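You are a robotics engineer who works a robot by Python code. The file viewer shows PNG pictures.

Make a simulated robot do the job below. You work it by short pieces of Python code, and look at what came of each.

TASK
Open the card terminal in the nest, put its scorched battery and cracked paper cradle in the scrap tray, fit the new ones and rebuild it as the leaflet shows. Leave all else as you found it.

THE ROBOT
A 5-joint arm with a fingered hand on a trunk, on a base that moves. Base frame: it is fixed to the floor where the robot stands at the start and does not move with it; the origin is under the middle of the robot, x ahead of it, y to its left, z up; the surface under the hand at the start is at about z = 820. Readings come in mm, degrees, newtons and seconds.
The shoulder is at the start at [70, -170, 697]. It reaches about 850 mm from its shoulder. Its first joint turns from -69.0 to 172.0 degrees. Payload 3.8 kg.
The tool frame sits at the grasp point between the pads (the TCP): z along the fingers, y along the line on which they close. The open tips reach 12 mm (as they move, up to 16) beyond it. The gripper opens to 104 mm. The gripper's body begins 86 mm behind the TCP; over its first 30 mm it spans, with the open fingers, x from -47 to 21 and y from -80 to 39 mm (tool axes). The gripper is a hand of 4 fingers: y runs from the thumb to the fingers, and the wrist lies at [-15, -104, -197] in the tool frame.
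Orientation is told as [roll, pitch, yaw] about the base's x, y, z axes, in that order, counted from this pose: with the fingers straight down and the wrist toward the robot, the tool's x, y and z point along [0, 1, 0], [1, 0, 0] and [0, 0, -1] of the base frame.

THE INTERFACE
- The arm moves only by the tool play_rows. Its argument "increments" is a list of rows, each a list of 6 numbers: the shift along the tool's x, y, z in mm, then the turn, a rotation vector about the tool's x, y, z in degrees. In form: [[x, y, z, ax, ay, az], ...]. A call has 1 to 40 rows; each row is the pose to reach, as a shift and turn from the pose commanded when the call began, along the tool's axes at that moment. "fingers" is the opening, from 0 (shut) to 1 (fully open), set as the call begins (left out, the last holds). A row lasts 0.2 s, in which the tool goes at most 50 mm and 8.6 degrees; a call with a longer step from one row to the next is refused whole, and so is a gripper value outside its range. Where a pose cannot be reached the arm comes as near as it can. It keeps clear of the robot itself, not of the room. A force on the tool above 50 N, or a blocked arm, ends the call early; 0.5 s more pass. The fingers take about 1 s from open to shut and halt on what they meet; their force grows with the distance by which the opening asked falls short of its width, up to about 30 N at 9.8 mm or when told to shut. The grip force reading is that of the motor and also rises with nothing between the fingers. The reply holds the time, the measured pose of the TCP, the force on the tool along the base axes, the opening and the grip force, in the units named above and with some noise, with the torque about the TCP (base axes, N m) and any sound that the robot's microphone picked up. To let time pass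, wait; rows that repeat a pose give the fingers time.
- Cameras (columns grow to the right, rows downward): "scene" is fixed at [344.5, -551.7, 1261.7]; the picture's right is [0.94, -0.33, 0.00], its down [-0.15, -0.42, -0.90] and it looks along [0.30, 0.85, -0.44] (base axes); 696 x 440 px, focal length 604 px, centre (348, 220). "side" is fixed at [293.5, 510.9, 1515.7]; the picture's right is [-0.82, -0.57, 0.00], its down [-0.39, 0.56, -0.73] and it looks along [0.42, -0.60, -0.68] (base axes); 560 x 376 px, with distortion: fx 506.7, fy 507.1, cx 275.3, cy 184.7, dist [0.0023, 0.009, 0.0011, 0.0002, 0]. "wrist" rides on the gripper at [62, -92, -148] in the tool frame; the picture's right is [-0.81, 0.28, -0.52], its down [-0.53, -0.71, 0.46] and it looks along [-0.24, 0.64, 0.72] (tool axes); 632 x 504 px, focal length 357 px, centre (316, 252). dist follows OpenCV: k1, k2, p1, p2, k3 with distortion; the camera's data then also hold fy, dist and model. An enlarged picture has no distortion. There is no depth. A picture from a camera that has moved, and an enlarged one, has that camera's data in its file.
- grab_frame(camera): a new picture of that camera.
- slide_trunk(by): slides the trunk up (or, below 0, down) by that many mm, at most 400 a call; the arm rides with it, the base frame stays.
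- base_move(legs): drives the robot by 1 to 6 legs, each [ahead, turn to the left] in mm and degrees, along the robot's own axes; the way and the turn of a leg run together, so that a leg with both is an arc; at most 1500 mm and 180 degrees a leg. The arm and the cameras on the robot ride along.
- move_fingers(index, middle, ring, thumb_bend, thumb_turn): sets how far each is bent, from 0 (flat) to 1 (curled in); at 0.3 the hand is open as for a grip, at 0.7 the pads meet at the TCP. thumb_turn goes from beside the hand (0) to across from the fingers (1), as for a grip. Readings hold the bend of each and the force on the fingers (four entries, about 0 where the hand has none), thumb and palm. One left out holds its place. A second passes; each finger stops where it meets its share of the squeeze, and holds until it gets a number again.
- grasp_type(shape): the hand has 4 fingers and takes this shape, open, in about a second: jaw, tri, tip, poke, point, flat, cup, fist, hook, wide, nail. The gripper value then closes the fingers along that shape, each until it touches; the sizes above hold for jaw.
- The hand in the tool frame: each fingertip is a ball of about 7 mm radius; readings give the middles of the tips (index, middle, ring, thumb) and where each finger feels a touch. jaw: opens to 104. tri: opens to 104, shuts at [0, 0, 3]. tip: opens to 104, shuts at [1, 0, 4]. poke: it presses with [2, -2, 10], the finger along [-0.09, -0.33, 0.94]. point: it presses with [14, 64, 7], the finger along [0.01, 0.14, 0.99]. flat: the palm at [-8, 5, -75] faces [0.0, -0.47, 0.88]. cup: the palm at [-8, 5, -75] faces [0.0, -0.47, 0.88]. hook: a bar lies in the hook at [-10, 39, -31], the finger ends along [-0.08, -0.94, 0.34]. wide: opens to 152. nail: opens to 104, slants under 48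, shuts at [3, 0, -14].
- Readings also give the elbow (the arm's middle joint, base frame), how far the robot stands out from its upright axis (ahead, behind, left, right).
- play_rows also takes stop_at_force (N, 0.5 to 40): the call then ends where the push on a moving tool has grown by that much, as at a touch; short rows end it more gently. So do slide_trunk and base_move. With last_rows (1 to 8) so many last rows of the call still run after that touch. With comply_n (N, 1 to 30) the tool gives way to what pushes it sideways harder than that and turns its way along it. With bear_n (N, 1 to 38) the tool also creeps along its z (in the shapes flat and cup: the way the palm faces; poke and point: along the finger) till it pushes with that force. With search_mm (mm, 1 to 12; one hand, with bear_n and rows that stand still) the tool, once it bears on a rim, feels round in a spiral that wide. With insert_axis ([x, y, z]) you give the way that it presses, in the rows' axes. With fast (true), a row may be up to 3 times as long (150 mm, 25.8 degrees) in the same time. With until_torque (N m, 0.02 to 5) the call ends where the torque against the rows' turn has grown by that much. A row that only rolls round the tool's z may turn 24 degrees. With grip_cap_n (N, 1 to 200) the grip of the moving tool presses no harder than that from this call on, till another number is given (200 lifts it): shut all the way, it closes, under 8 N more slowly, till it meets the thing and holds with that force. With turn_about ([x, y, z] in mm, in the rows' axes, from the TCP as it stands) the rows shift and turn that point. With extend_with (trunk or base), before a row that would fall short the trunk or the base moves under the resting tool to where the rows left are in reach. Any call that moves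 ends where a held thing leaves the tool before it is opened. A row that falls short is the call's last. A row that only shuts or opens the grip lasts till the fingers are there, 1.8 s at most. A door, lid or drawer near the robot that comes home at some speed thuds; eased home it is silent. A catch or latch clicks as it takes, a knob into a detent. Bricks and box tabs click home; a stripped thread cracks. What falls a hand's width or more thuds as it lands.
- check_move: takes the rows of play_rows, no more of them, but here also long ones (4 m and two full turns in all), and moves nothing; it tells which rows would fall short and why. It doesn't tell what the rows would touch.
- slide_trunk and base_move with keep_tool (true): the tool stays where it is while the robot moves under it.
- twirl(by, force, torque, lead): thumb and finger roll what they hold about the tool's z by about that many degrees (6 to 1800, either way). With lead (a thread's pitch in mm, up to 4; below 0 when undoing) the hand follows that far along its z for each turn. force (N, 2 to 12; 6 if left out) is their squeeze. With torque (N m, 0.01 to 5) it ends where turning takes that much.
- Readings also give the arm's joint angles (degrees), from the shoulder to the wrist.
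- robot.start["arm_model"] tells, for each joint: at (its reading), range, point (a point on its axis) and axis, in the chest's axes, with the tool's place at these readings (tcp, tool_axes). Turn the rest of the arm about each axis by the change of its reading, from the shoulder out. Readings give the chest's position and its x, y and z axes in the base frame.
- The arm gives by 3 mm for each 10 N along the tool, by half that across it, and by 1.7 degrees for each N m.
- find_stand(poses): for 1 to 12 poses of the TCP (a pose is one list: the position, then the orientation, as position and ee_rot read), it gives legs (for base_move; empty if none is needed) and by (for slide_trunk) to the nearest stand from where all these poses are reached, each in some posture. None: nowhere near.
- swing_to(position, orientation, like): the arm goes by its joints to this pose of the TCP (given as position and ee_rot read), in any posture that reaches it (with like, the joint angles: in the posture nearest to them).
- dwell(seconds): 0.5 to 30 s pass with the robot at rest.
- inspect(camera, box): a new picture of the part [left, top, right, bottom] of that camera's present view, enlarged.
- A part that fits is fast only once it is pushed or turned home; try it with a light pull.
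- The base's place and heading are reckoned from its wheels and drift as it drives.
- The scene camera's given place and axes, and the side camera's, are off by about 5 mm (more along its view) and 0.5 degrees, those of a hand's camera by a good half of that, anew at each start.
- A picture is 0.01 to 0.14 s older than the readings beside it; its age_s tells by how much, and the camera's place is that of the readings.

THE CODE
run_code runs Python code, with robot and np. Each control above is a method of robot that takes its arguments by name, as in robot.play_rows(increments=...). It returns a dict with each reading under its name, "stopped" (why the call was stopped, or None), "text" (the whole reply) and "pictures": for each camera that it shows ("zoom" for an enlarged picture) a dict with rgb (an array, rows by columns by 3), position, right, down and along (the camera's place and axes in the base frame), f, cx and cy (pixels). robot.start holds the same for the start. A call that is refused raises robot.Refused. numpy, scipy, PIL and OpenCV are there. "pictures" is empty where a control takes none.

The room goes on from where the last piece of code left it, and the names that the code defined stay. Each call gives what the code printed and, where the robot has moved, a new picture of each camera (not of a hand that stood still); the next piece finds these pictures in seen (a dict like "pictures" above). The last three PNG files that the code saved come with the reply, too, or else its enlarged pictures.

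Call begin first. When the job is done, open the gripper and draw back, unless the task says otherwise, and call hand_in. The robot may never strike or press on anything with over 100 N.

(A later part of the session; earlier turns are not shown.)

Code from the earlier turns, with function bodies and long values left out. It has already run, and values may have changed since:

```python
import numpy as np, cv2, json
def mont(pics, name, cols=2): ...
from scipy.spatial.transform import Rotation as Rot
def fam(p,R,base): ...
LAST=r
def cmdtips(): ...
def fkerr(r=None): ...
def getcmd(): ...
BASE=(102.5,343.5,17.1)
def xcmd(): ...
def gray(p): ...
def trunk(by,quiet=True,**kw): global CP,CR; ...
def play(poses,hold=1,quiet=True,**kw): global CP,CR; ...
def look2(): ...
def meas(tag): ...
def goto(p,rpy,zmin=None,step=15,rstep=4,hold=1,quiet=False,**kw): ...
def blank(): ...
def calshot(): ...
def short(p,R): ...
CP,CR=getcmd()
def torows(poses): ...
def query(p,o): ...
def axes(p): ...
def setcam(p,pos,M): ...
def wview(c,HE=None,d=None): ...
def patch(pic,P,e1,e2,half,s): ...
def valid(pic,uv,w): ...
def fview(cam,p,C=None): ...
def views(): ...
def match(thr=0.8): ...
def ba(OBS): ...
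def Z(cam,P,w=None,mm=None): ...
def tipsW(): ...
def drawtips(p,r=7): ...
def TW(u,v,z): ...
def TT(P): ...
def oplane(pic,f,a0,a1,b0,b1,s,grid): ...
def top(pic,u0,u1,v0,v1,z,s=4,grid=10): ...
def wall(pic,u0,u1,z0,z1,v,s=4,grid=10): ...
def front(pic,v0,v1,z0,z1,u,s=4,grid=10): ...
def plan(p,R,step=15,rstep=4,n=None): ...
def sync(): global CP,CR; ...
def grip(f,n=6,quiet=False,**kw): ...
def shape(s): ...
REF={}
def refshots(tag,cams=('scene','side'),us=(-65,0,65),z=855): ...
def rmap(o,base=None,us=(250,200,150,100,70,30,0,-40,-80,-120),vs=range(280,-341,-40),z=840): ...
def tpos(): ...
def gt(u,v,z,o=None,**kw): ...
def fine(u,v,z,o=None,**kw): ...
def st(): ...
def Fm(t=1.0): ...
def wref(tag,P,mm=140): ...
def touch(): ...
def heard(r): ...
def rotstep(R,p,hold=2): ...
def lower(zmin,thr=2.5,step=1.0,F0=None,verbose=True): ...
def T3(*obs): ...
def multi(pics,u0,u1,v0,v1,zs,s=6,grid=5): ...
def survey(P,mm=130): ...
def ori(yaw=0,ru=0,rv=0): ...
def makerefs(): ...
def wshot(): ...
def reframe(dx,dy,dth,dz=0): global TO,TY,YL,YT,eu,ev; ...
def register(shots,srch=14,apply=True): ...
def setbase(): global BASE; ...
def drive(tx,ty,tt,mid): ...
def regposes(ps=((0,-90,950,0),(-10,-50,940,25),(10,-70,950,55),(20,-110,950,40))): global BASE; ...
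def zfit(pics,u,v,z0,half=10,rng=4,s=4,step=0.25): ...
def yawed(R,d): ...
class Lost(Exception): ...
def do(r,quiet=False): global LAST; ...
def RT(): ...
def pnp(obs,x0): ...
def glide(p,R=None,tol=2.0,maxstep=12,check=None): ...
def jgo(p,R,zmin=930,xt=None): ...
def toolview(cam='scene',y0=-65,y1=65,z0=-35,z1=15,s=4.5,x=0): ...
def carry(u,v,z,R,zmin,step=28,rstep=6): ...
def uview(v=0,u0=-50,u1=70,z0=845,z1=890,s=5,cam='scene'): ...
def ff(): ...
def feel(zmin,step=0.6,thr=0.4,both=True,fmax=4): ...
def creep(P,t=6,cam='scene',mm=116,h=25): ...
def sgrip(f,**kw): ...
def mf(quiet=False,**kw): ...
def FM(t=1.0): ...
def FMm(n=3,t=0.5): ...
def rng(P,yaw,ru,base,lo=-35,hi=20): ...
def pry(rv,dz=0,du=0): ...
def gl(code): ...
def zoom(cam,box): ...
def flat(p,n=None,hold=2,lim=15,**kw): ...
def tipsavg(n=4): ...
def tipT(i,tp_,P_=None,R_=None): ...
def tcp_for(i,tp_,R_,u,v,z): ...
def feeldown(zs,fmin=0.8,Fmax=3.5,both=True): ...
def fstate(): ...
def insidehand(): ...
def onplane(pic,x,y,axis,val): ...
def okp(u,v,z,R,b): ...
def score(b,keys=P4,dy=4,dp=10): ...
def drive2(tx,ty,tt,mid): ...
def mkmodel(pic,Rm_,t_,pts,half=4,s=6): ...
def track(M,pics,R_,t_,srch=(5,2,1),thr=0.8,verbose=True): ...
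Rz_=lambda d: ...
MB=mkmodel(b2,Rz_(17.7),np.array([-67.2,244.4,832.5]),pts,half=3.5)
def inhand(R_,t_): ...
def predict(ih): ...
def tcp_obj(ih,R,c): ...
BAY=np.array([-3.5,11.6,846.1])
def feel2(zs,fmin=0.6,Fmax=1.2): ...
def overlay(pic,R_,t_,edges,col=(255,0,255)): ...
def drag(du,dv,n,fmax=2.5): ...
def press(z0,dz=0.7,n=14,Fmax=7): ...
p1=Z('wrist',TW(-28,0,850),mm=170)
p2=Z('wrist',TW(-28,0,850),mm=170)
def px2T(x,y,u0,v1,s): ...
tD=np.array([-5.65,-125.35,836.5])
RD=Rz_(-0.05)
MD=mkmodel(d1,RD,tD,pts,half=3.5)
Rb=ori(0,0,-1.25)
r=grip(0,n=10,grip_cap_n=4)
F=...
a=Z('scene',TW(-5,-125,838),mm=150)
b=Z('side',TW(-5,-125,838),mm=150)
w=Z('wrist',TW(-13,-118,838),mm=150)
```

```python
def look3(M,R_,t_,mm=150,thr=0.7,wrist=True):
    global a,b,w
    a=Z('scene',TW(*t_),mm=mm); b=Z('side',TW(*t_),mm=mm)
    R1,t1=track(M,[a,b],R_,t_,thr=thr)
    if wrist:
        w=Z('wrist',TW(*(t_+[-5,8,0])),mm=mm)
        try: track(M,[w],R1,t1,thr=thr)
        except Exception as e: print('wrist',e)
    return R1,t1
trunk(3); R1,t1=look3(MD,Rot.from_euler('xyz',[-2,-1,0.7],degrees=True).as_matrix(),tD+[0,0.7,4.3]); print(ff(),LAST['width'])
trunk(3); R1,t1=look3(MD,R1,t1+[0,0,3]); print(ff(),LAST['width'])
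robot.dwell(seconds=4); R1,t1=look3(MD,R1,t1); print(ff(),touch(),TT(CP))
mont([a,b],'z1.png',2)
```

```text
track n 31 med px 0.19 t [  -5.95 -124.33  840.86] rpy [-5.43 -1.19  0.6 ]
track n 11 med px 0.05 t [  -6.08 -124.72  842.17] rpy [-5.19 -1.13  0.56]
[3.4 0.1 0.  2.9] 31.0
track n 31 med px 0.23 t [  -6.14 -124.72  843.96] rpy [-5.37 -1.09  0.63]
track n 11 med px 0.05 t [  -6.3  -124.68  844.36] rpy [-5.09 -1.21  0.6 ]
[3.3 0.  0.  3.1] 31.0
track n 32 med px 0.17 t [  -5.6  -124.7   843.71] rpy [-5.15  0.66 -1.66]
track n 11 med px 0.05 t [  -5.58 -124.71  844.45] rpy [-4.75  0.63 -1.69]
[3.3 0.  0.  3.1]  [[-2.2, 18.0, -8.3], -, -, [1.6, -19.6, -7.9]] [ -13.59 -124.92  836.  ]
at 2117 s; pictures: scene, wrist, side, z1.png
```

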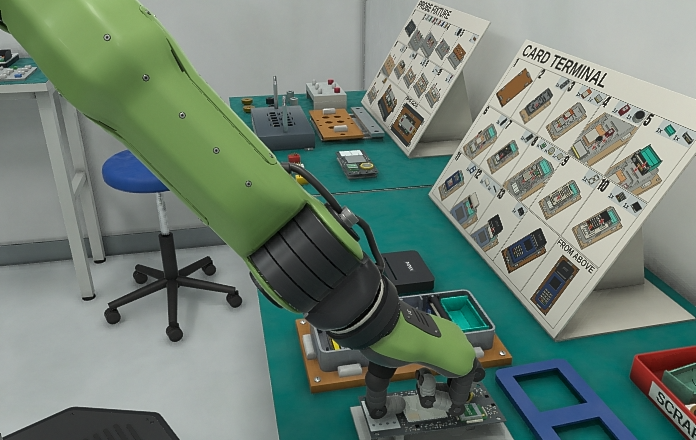

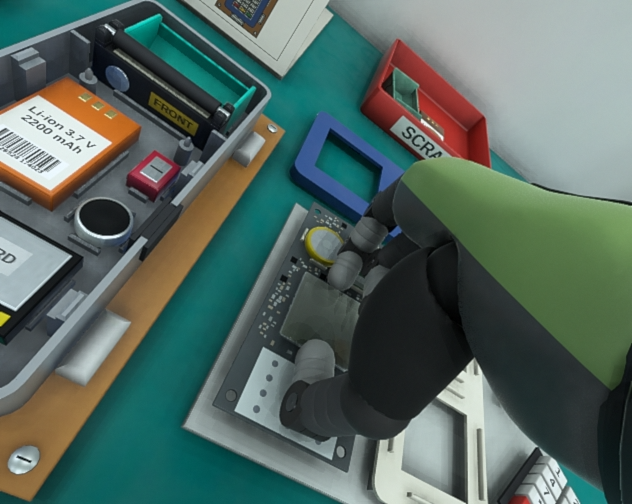

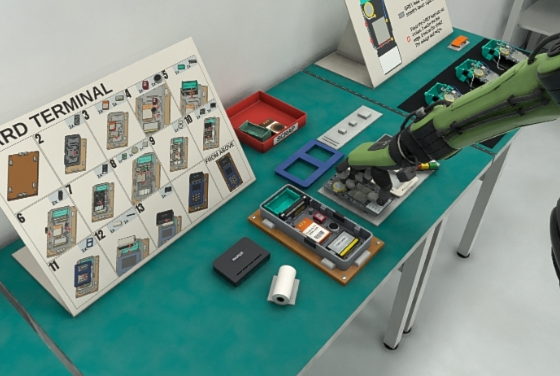

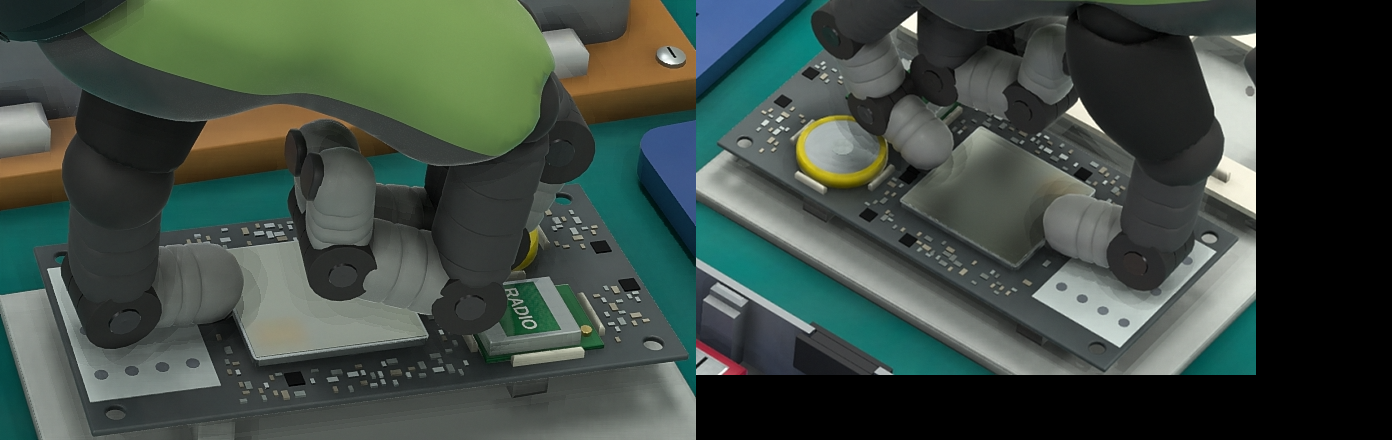

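```python
for i in range(4):
    robot.dwell(seconds=2.5); R1,t1=look3(MD,R1,t1,wrist=False); robot.dwell(seconds=0.5); r=do(robot.dwell(seconds=0.5),True); print(ff(),touch(),r['width'],r['fingertips'][0],r['fingertips'][3])
```

```text
track n 31 med px 0.17 t [  -5.53 -124.94  843.7 ] rpy [-5.24  0.71 -0.56]
[4.9 0.  0.1 4.5]  [[-2.4, 19.1, -6.5], -, -, [0.1, -18.4, -8.2]] 31.5 [2.0, 22.9, -12.7] [1.6, -24.3, -14.9]
track n 31 med px 0.17 t [  -5.55 -124.94  843.72] rpy [-5.22  0.73 -0.55]
[4.6 0.  0.  4.2]  [[-1.8, 19.1, -8.4], -, -, [2.1, -19.4, -8.1]] 31.8 [2.0, 23.4, -14.0] [1.6, -24.3, -14.9]
track n 31 med px 0.16 t [  -5.62 -124.85  843.9 ] rpy [-6.32  0.24  0.6 ]
[3.3 0.1 0.  3. ]  [[-1.8, 18.3, -7.2], -, -, [1.7, -19.3, -8.5]] 31.4 [2.0, 23.4, -14.0] [1.6, -24.3, -14.9]
track n 31 med px 0.2 t [  -5.75 -124.72  844.02] rpy [-6.1   0.05 -1.73]
[4.8 0.1 0.  4.4]  [[-1.7, 19.2, -8.3], -, -, [1.0, -17.4, -8.1]] 31.9 [2.0, 23.4, -14.0] [2.2, -24.5, -14.9]
at 2131 s; pictures: scene, wrist, side, 4176_zoom.png, 4180_zoom.png, 4181_zoom.png
```

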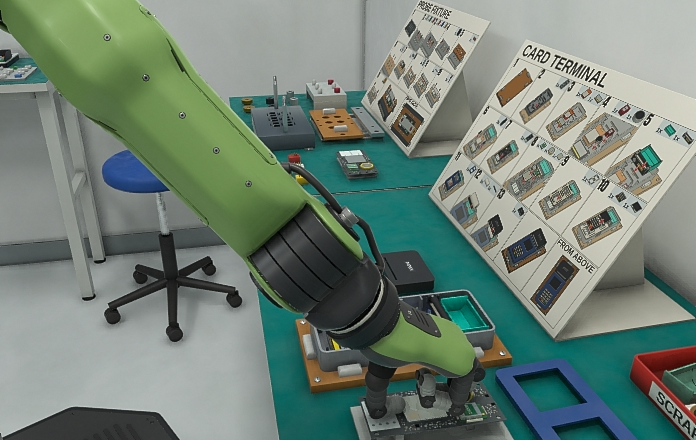

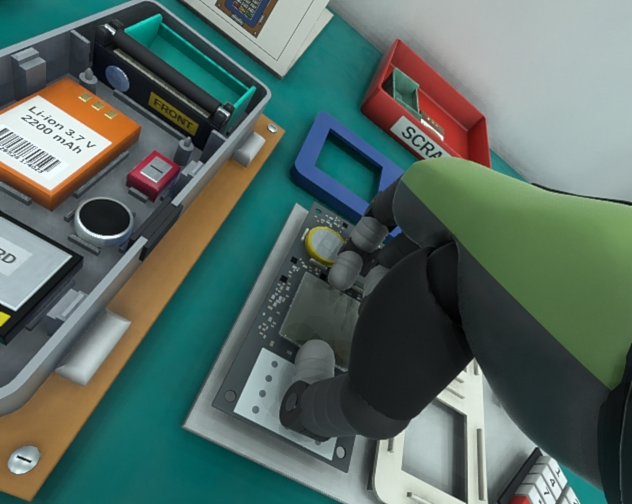

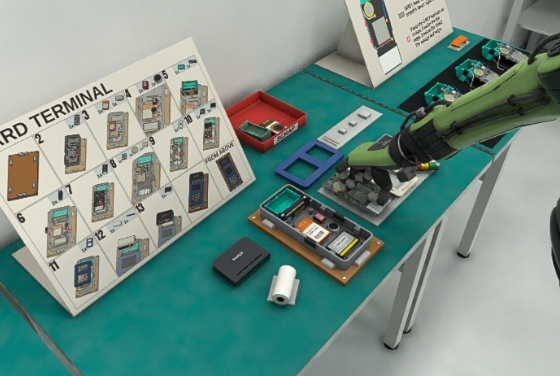

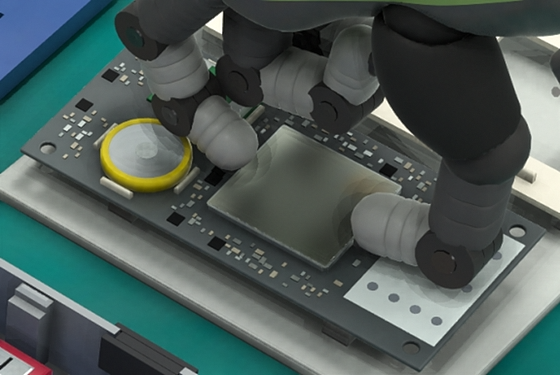

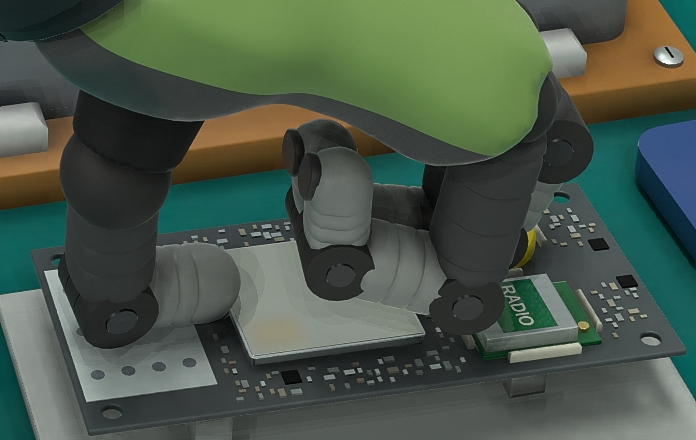

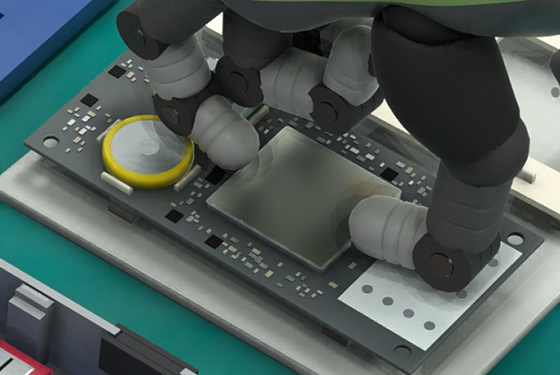

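```python
IHD=inhand(Rot.from_euler('xyz',[-5.8,0.3,-0.55],degrees=True).as_matrix(),np.array([-5.65,-124.85,843.85]))
Rds=yawed(ori(0,5,-1.5),0.4)
# pins as the fixed cameras see them
pa=Z('scene',TW(-28,0,850),mm=170); pb=Z('side',TW(-28,0,850),mm=170)
DS=np.array([-28.3,0.3,848.7]); Pd=tcp_obj(IHD,Rds,DS); print(Pd)
for f in np.linspace(0,1,6):
    print(fam(TW(-13.6+(Pd[0]+13.6)*f,-125+(Pd[1]+125)*f,872),yawed(ori(0,5*f,-1.4),0.4*f),BASE))
trunk(12); trunk(24); print(ff(),LAST['width'])
carry(Pd[0],Pd[1],870,Rds,870,step=12,rstep=1); sync(); st()
R_,t_=predict(IHD); R1,t1=look3(MD,R_,t_); print('pred',t_,Rot.from_matrix(R_).as_euler('xyz',degrees=True))
mont([a,b,top(pa,-100,45,-40,40,848,s=4.7,grid=10),top(pb,-100,45,-40,40,848,s=4.7,grid=10)],'z1.png',2)
```

```text
[-36.21   0.85 840.84]
[ -50.03   74.11   62.24   10.19   95.88 1358.53]
[ -49.53   72.82   66.69    6.44   95.05 1369.79]
[ -49.08   71.63   71.01    2.83   94.33 1378.55]
[ -48.69   70.53   75.25   -0.7    93.72 1384.97]
[ -48.36   69.54   79.46   -4.19   93.23 1389.13]
[ -48.08   68.67   83.68   -7.67   92.88 1391.05]
[3.5 0.  0.  3. ] 31.5
carried in 3.7 s  [[-3.4, 19.5, -8.1], -, -, [0.6, -17.4, -7.5]] 32.0
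T cmd [-36.11   0.74 869.9 ] [ 5.01 -1.48 -5.85] read [-35.98  -0.59 870.6 ] [5.0, -1.5, -5.8] F [-0.9, -0.2, -0.5] w 32.0 
track n 28 med px 0.17 t [-27.68   0.44 878.44] rpy [-1.75  0.37  0.7 ]
track n 11 med px 0.12 t [-27.74  -0.74 878.13] rpy [-0.32 -0.02  0.76]
pred [-28.19   0.19 877.75] [-0.79  0.13 -0.06]
at 2137 s; pictures: scene, wrist, side, z1.png
```

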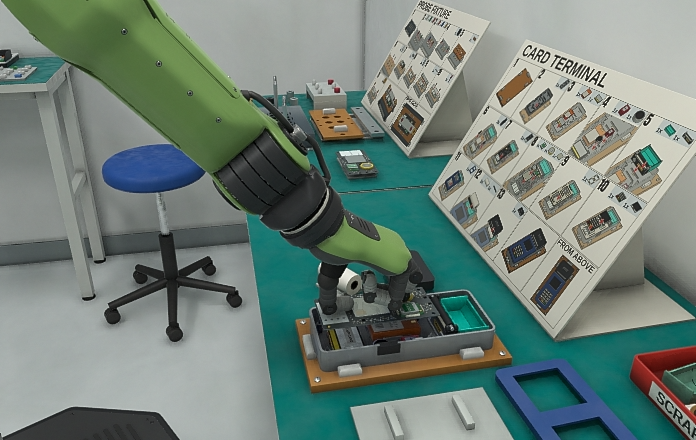

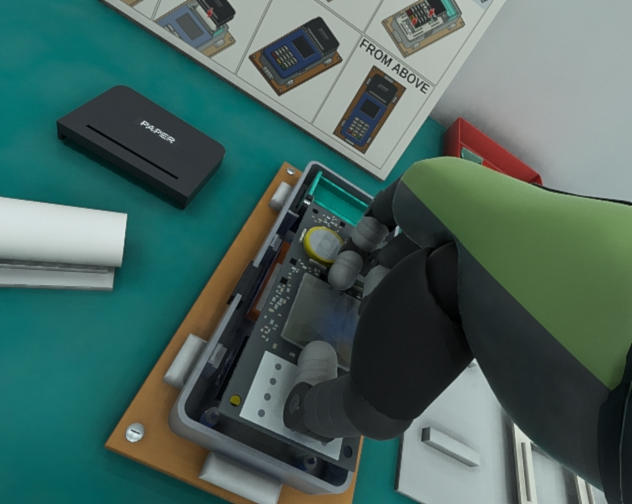

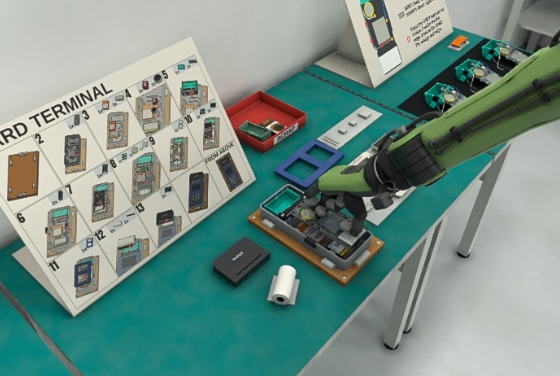

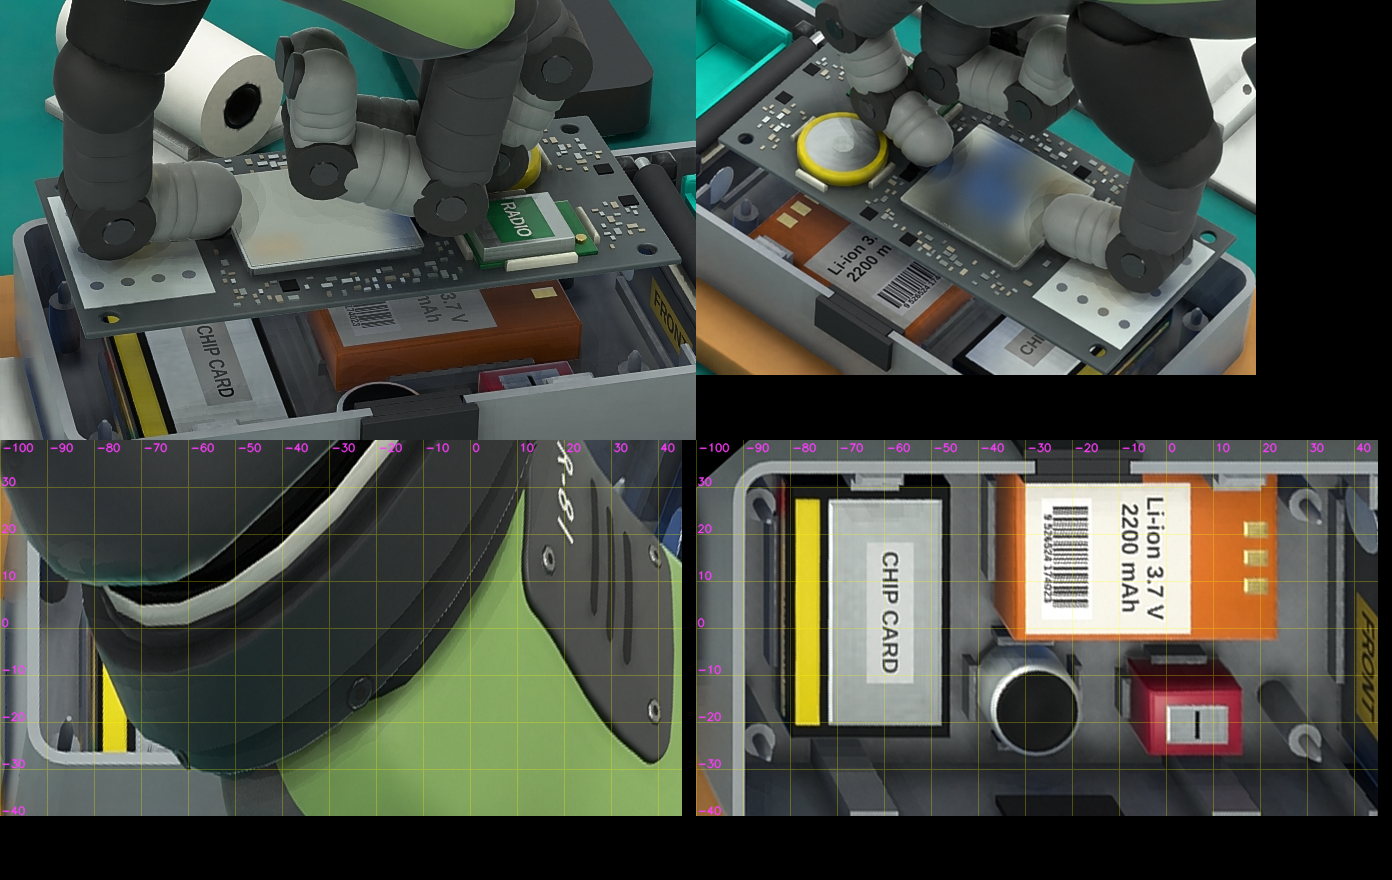

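```python
Ra,ta=track(MB,[p1],np.eye(3),BAY); Rb_,tb_=track(MB,[p2],np.eye(3),BAY)
def cir(pic,cs,z):
    return [top(pic,u-7,u+7,v-7,v+7,z,s=22,grid=2) for u,v in cs]
cs=[(-86,24),(30,24),(-86,-26),(30,-26)]
mont(cir(p1,cs,847.3)+cir(pb,[(u,v+1.5) for u,v in cs],847.3),'z1.png',4)
track(MB,[pb],np.eye(3),BAY+[0,1.5,0])
```

```text
track n 18 med px 0.07 t [ -2.36  12.68 845.51] rpy [-0.16  0.27  0.02]
track n 18 med px 0.06 t [ -2.75  12.12 845.71] rpy [-0.02  0.17 -0.05]
track n 18 med px 0.04 t [ -1.55  11.34 843.25] rpy [ 0.05  0.24 -0.1 ]
at 2137 s; pictures: z1.png
```

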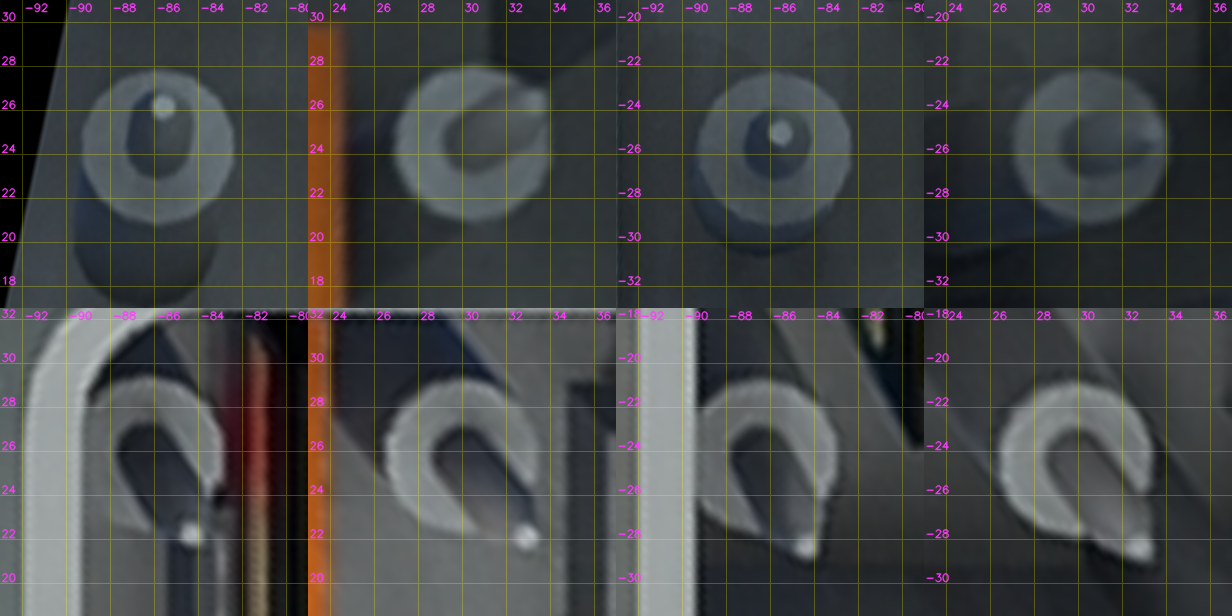

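```python
p=TT(CP); rotstep(CR,TW(p[0]-0.5,p[1],p[2])); trunk(-10)
feeldown([854,851,848.5],fmin=9,Fmax=0.5)
R_,t_=predict(IHD)
for i in range(3):
    R1,t1=look3(MD,R_,t_,wrist=(i==0)); robot.dwell(seconds=1.5)
mont([a,b],'z1.png',2)
```

```text
854.0 [4.1 0.  0.  3.7]  [[-2.1, 19.2, -8.6], -, -, [1.8, -18.1, -7.7]] [0.24 0.   0.01] []
851.0 [3.9 0.  0.  3. ]  [[-1.7, 18.1, -8.2], -, -, [1.8, -19.0, -7.8]] [-0.14  0.01 -0.84] []
848.5 [3.6 0.  0.1 3.1]  [[-1.7, 18.1, -7.5], -, -, [2.3, -19.0, -7.8]] [-0.38 -0.08 -0.33] []
track n 28 med px 0.18 t [-29.56   0.93 856.68] rpy [-3.2  -1.02  0.81]
track n 10 med px 0.04 t [-29.56  -0.18 857.26] rpy [-2.95 -0.93  0.81]
track n 28 med px 0.17 t [-29.51   0.91 856.65] rpy [-3.24 -1.03  0.82]
track n 28 med px 0.16 t [-28.75   0.63 856.69] rpy [-2.47  1.11 -0.1 ]
at 2147 s; pictures: scene, wrist, side, z1.png
```

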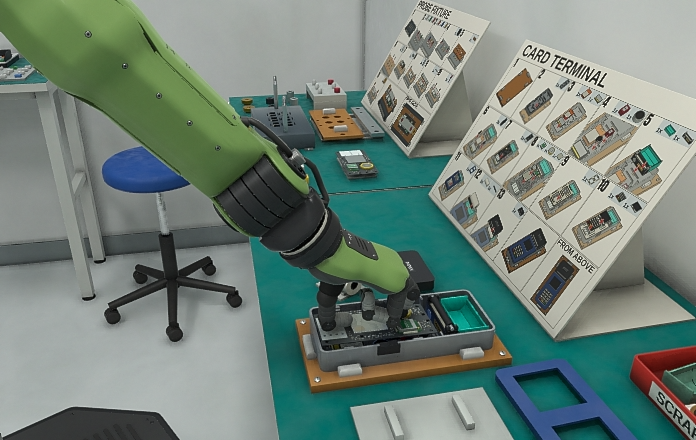

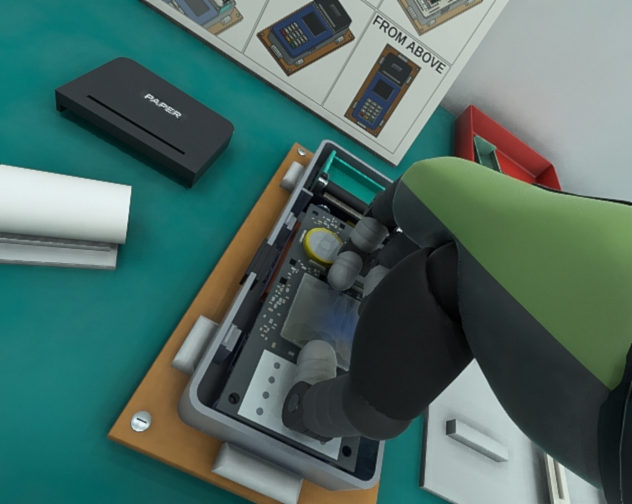

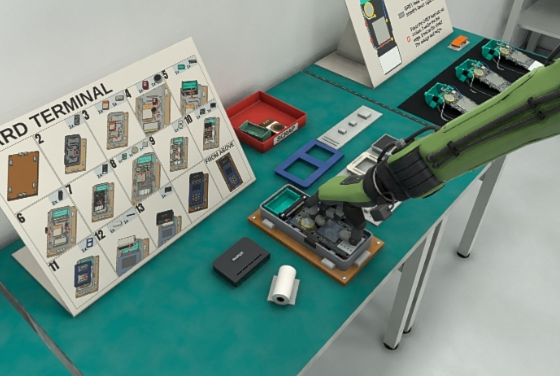

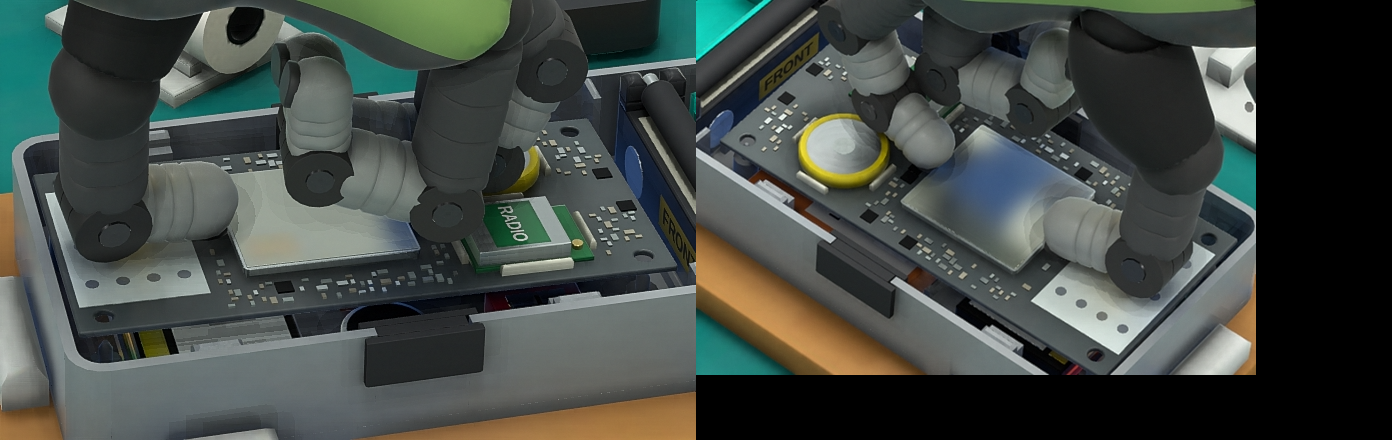

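```python
p=TT(CP); rotstep(CR,TW(p[0]+0.7,p[1]-0.25,p[2]))
for z_ in (847,845.5,844,842.5,841.5,840.5,839.8):
    trunk(z_-CP[2]); h_=heard(LAST); F=FM(0.5)[0]; print(z_,ff(),F,h_)
    R1,t1=look3(MD,R1,np.r_[t1[:2],z_+8.2],wrist=False)
    if F[2]>0.7 or h_: break
mont([a,b],'z1.png',2)
```

```text
847 [4.9 0.  0.  4.4] [ 0.1  -0.07 -0.45] []
track n 28 med px 0.17 t [-27.71   0.48 855.3 ] rpy [-2.47  1.1  -0.12]
845.5 [4.4 0.  0.1 3.9] [ 0.1  -0.36 -0.41] []
track n 28 med px 0.18 t [-28.54   0.5  854.15] rpy [-2.39 -1.14  0.13]
844 [4.3 0.1 0.  4. ] [-0.08  0.11 -0.43] []
track n 28 med px 0.22 t [-28.97   0.57 852.39] rpy [-2.34 -1.4   0.03]
842.5 [5.2 0.  0.  4. ] [ 0.24  0.44 -0.32] []
track n 29 med px 0.18 t [-28.88   0.77 850.55] rpy [-0.75 -1.23  0.04]
841.5 [5.9 0.2 0.1 4.8] [ 0.07 -0.04  0.16] []
track n 28 med px 0.18 t [-29.2    0.53 849.76] rpy [-0.14 -0.8  -0.02]
840.5 [6.6 0.  0.  5.4] [-0.35 -0.82  1.65] []
track n 29 med px 0.21 t [-28.89   1.03 849.18] rpy [-0.07 -0.16 -0.06]
at 2155 s; pictures: scene, wrist, side, z1.png
```

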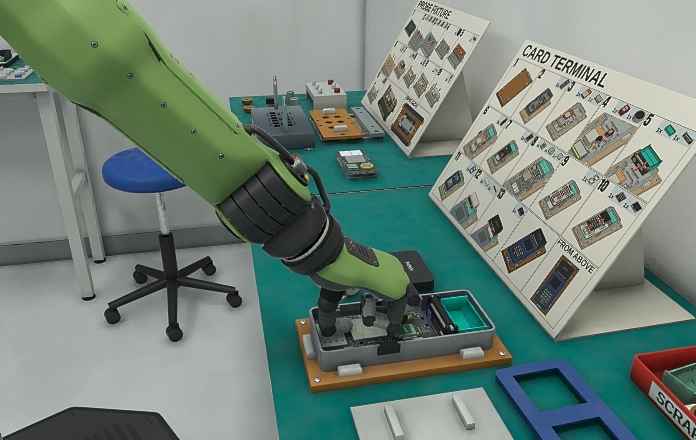

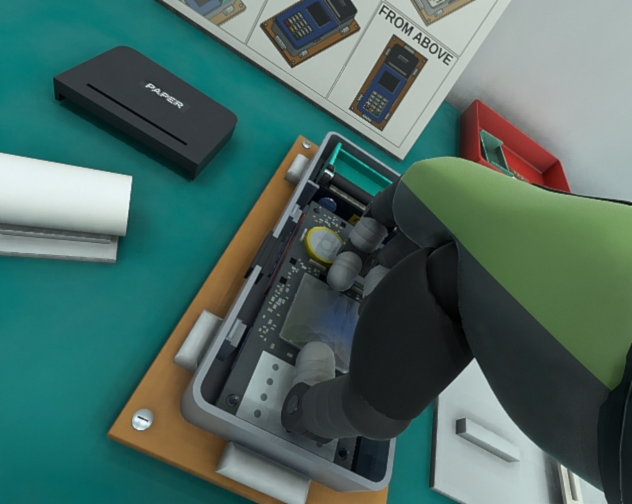

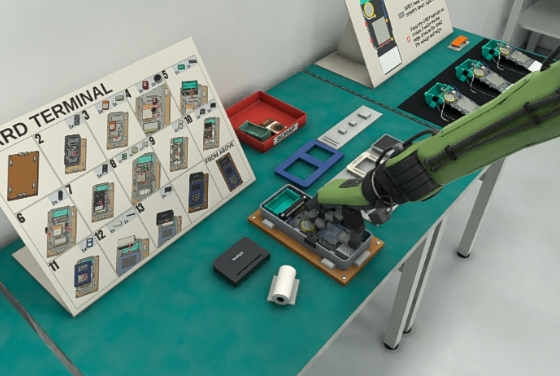

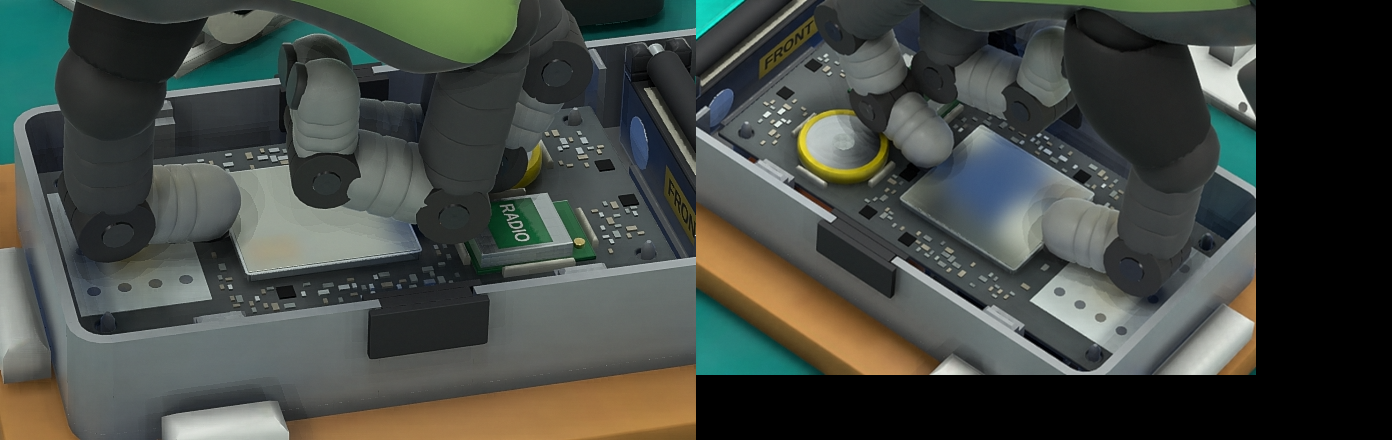

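```python
r=sgrip(0.35); print(heard(LAST)); robot.dwell(seconds=0.5); print(ff(),touch(),FM(0.5)[0])
for dz in (2,4,10): trunk(dz); print(round(CP[2],1),ff(),FM(0.5)[0],heard(LAST))
trunk(60)
do(robot.play_rows(increments=[[0]*6],grip_cap_n=200),True)
fine(-20,-55,925,ori(15),zmin=915)
R1,t1=look3(MD,np.eye(3),DS+[0,0,0.4],mm=170); REF['board2']=w
mont([a,b,top(w,-100,45,-42,42,849,s=4.7,grid=10)],'z1.png',2)
```

```text
w 36.3 f 0.1 [0.1, 0.0, 0.0, 0.1, 0.2, 0.0] tips [[1.9, 25.4, -14.2], [-8.5, -3.2, -54.1], [-25.2, -5.2, -62.2], [2.0, -27.0, -15.3]] F [-0.5, 0.5, 0.5]
[]
[0.1 0.  0.  0.2] - [ 0.07  0.06 -0.21]
842.5 [0.  0.1 0.  0. ] [ 0.16 -0.06  0.41] []
846.5 [0.  0.  0.1 0.1] [-0.28 -0.22 -0.38] []
856.5 [0.  0.  0.  0.1] [ 0.15 -0.5   0.01] []
T cmd [-20.15 -55.07 924.9 ] [-0.02 -0.01  8.81] read [-20.66 -55.66 924.2 ] [0.2, 0.0, 8.9] F [0.3, -0.7, -0.1] w 36.0 
track n 48 med px 0.19 t [-28.81   1.05 849.2 ] rpy [-0.01 -0.17 -0.08]
track n 22 med px 0.03 t [-29.27   0.43 850.42] rpy [-0.09  0.01  0.05]
at 2166 s; pictures: scene, wrist, side, z1.png
```

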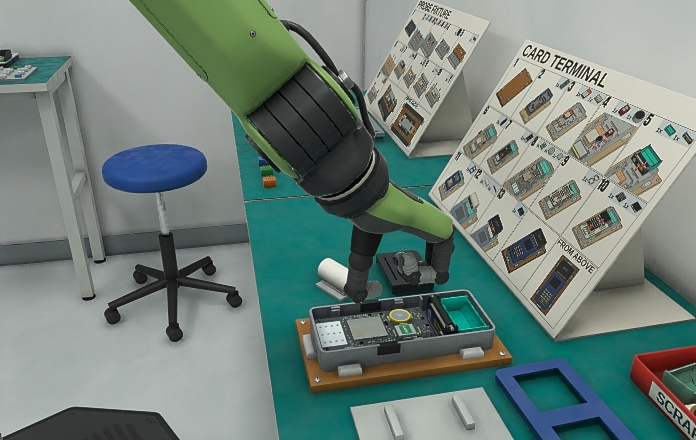

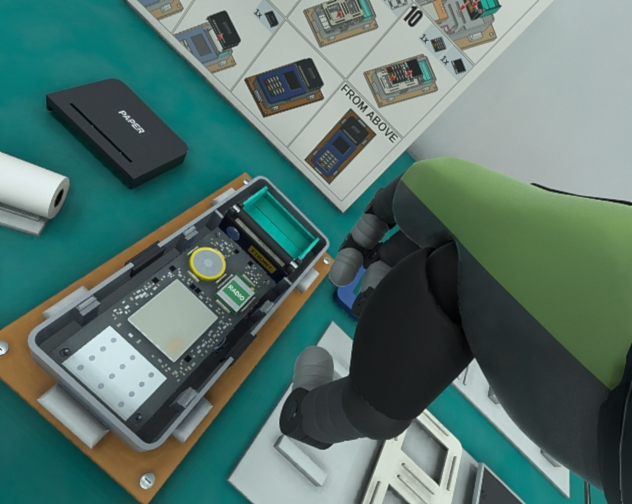

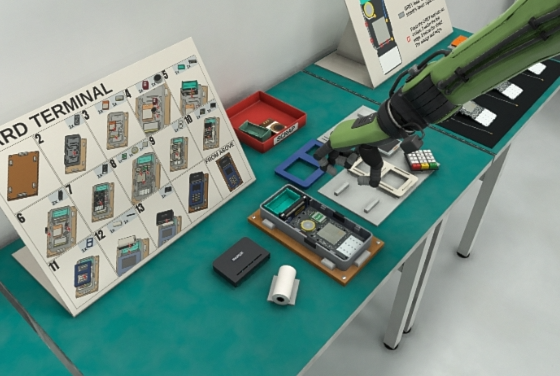

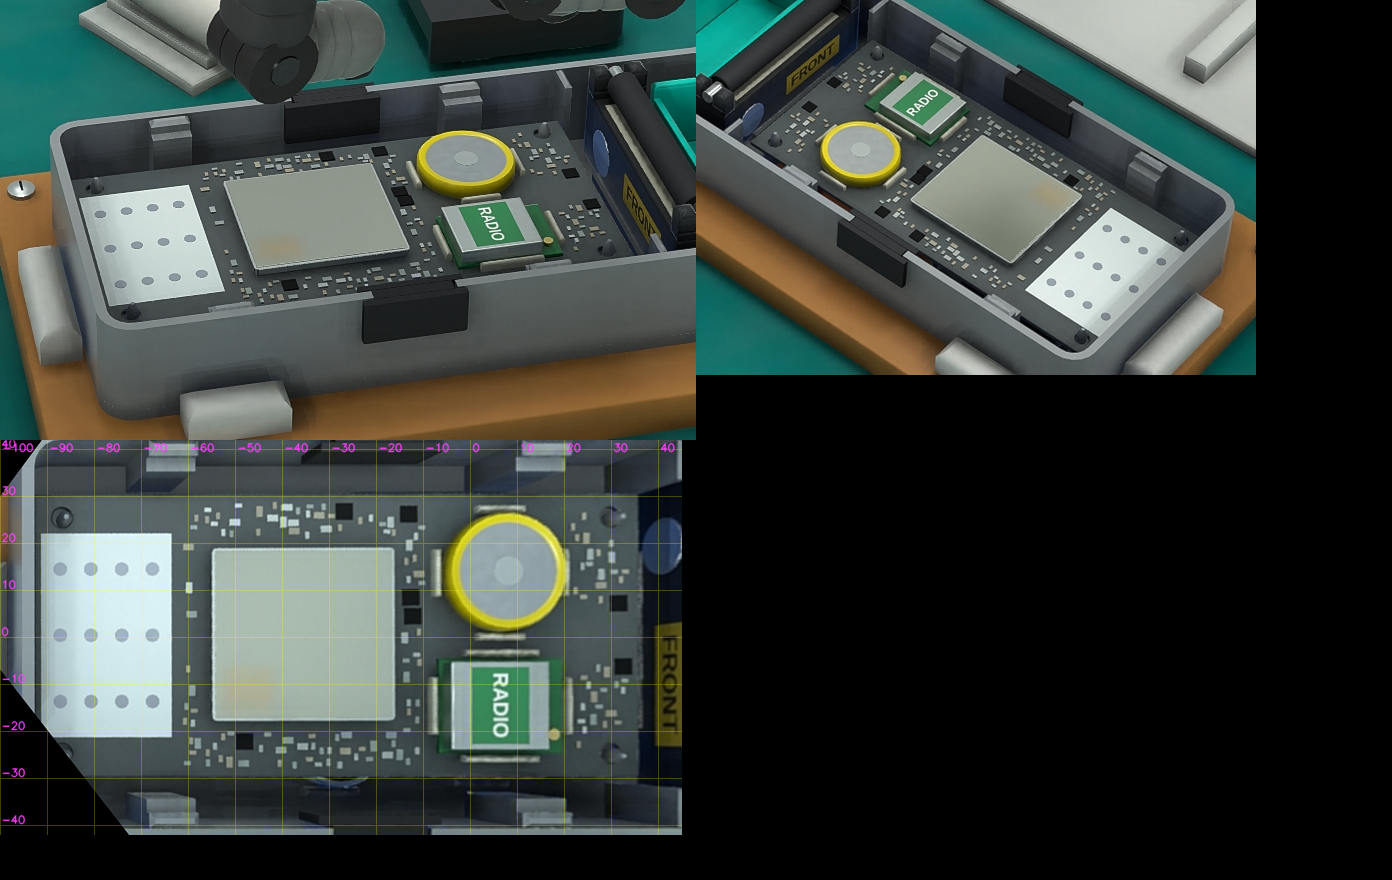

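```python
for k,v in REF.items(): print(k,type(v), (list(v.keys())[:12] if isinstance(v,dict) else len(v)))
shape('poke'); robot.dwell(seconds=1); tp=tipsavg(2)
Rk=ori(20); q=tcp_for(0,tp,Rk,-33,0.5,860)
fine(q[0],q[1],868,Rk,zmin=890)
press(862,0.7,n=9,Fmax=5)
trunk(6); trunk(50)
R1,t1=look3(MD,np.eye(3),DS+[0,0,0.4],mm=170,wrist=False)
```

```text
closed <class 'dict'> ['scene', 'side']
bay <class 'tuple'> 3
open <class 'dict'> ['wA', 'wB', 'bA', 'aA', 'aB', 'aC']
frame <class 'dict'> ['w', 'a', 'b']
frpark <class 'dict'> ['position', 'right', 'down', 'along', 'f', 'cx', 'cy', 'age_s', 'rgb']
board <class 'dict'> ['side', 'w']
bdpark <class 'dict'> ['position', 'right', 'down', 'along', 'f', 'cx', 'cy', 'age_s', 'rgb']
bat <class 'dict'> ['w', 'b']
baybat <class 'dict'> ['w']
newparts <class 'dict'> ['position', 'right', 'down', 'along', 'f', 'cx', 'cy', 'age_s', 'rgb']
board2 <class 'dict'> ['position', 'right', 'down', 'along', 'f', 'cx', 'cy', 'age_s', 'rgb']
T cmd [-33.2   -1.28 867.84] [ 0.06  0.03 13.81] read [-32.8   -2.05 868.7 ] [0.1, 0.0, 13.9] F [0.1, 0.0, 0.2] w 0.1 
862.0 [0.  0.1 0.1 0.1] - [-0.38 -0.01 -0.32] []
861.3 [0.  0.1 0.  0.1] - [0.26 0.36 0.19] []
860.6 [0.2 0.  0.  0.1] - [-0.07 -0.13  0.02] []
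859.9 [3.7 0.1 0.  0.1]  [[5.0, 3.1, 10.8], -, -, -] [ 0.4  -0.07  3.39] []
859.2 [3.5 0.  0.  0. ]  [[5.4, 3.3, 10.9], -, -, -] [ 0.44 -0.38  5.02] []
track n 47 med px 0.18 t [-28.87   1.05 849.19] rpy [-0.05 -0.18 -0.08]
at 2179 s; pictures: scene, wrist, side, 4303_zoom.png, 4304_zoom.png
```

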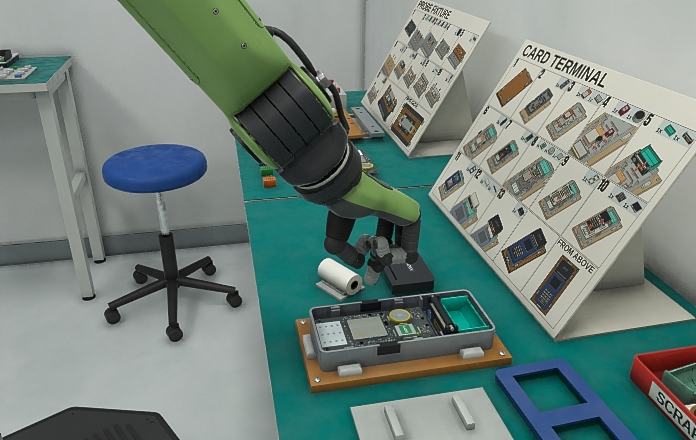

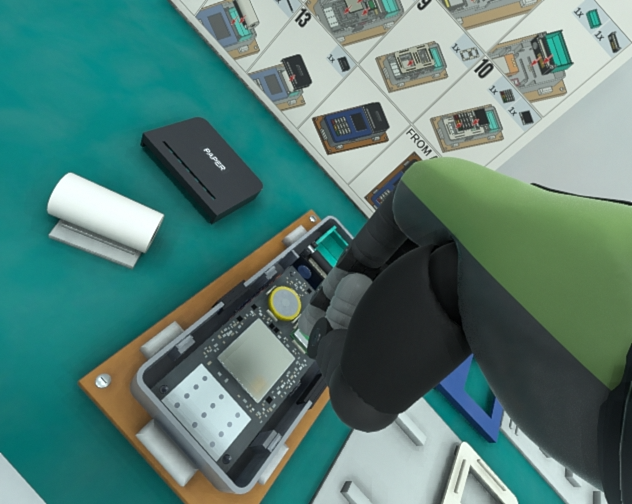

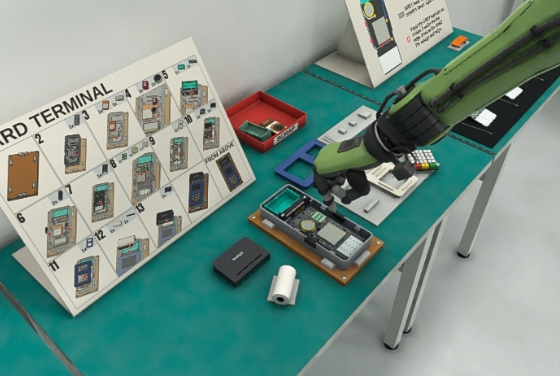

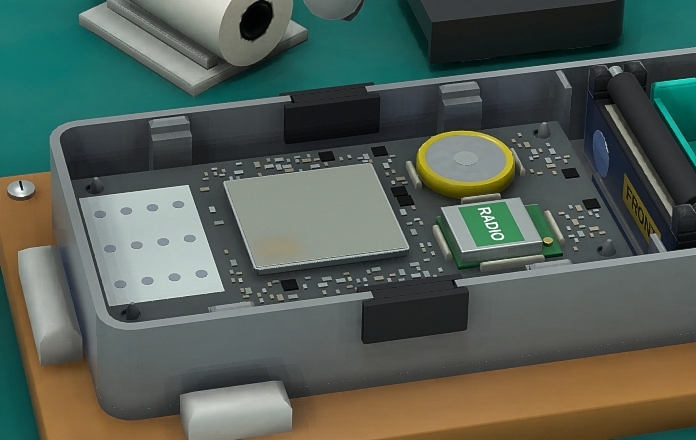

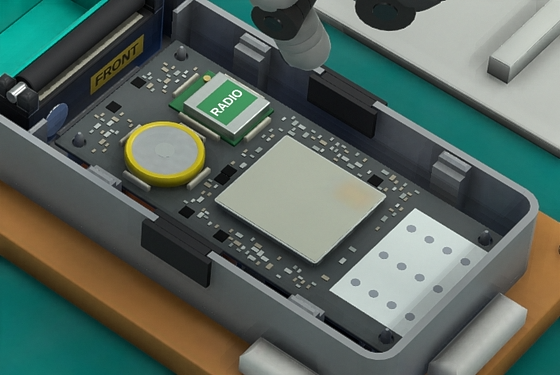

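```python
shape('jaw')
fine(-20,-55,925,ori(20),zmin=915); s1=Z('wrist',TW(-28,0,855),mm=180)
for p in [(-10,-255,925,10),(-10,-250,925,0),(-20,-250,925,20)]: print(p,fam(TW(*p[:3]),ori(p[3]),BASE))
fine(-20,-250,925,ori(8),zmin=920); f1=Z('wrist',TW(-5,-209,835),mm=180)
mont([top(f1,-80,70,-255,-165,836.5,s=4.6,grid=10),top(s1,-103,47,-45,45,857,s=4.6,grid=10),REF['frame']['w'],f1],'z1.png',2)
```

```text
T cmd [-20.21 -55.09 924.97] [-0.02  0.02 13.81] read [-20.19 -55.3  924.  ] [0.2, 0.0, 13.9] F [-0.2, -0.6, 0.3] w 99.3 
(-10, -255, 925, 10) [ -53.37   84.78   18.31   61.01   99.12 1228.41]
(-10, -250, 925, 0) [ -53.86   81.64   30.14   43.35  104.17 1291.78]
(-20, -250, 925, 20) None
T cmd [ -20.27 -249.5   925.13] [-0.07  0.02  1.79] read [ -20.66 -248.58  923.6 ] [0.1, 0.0, 1.9] F [-0.1, 0.1, -0.4] w 99.3
at 2193 s; pictures: scene, wrist, side, z1.png
```

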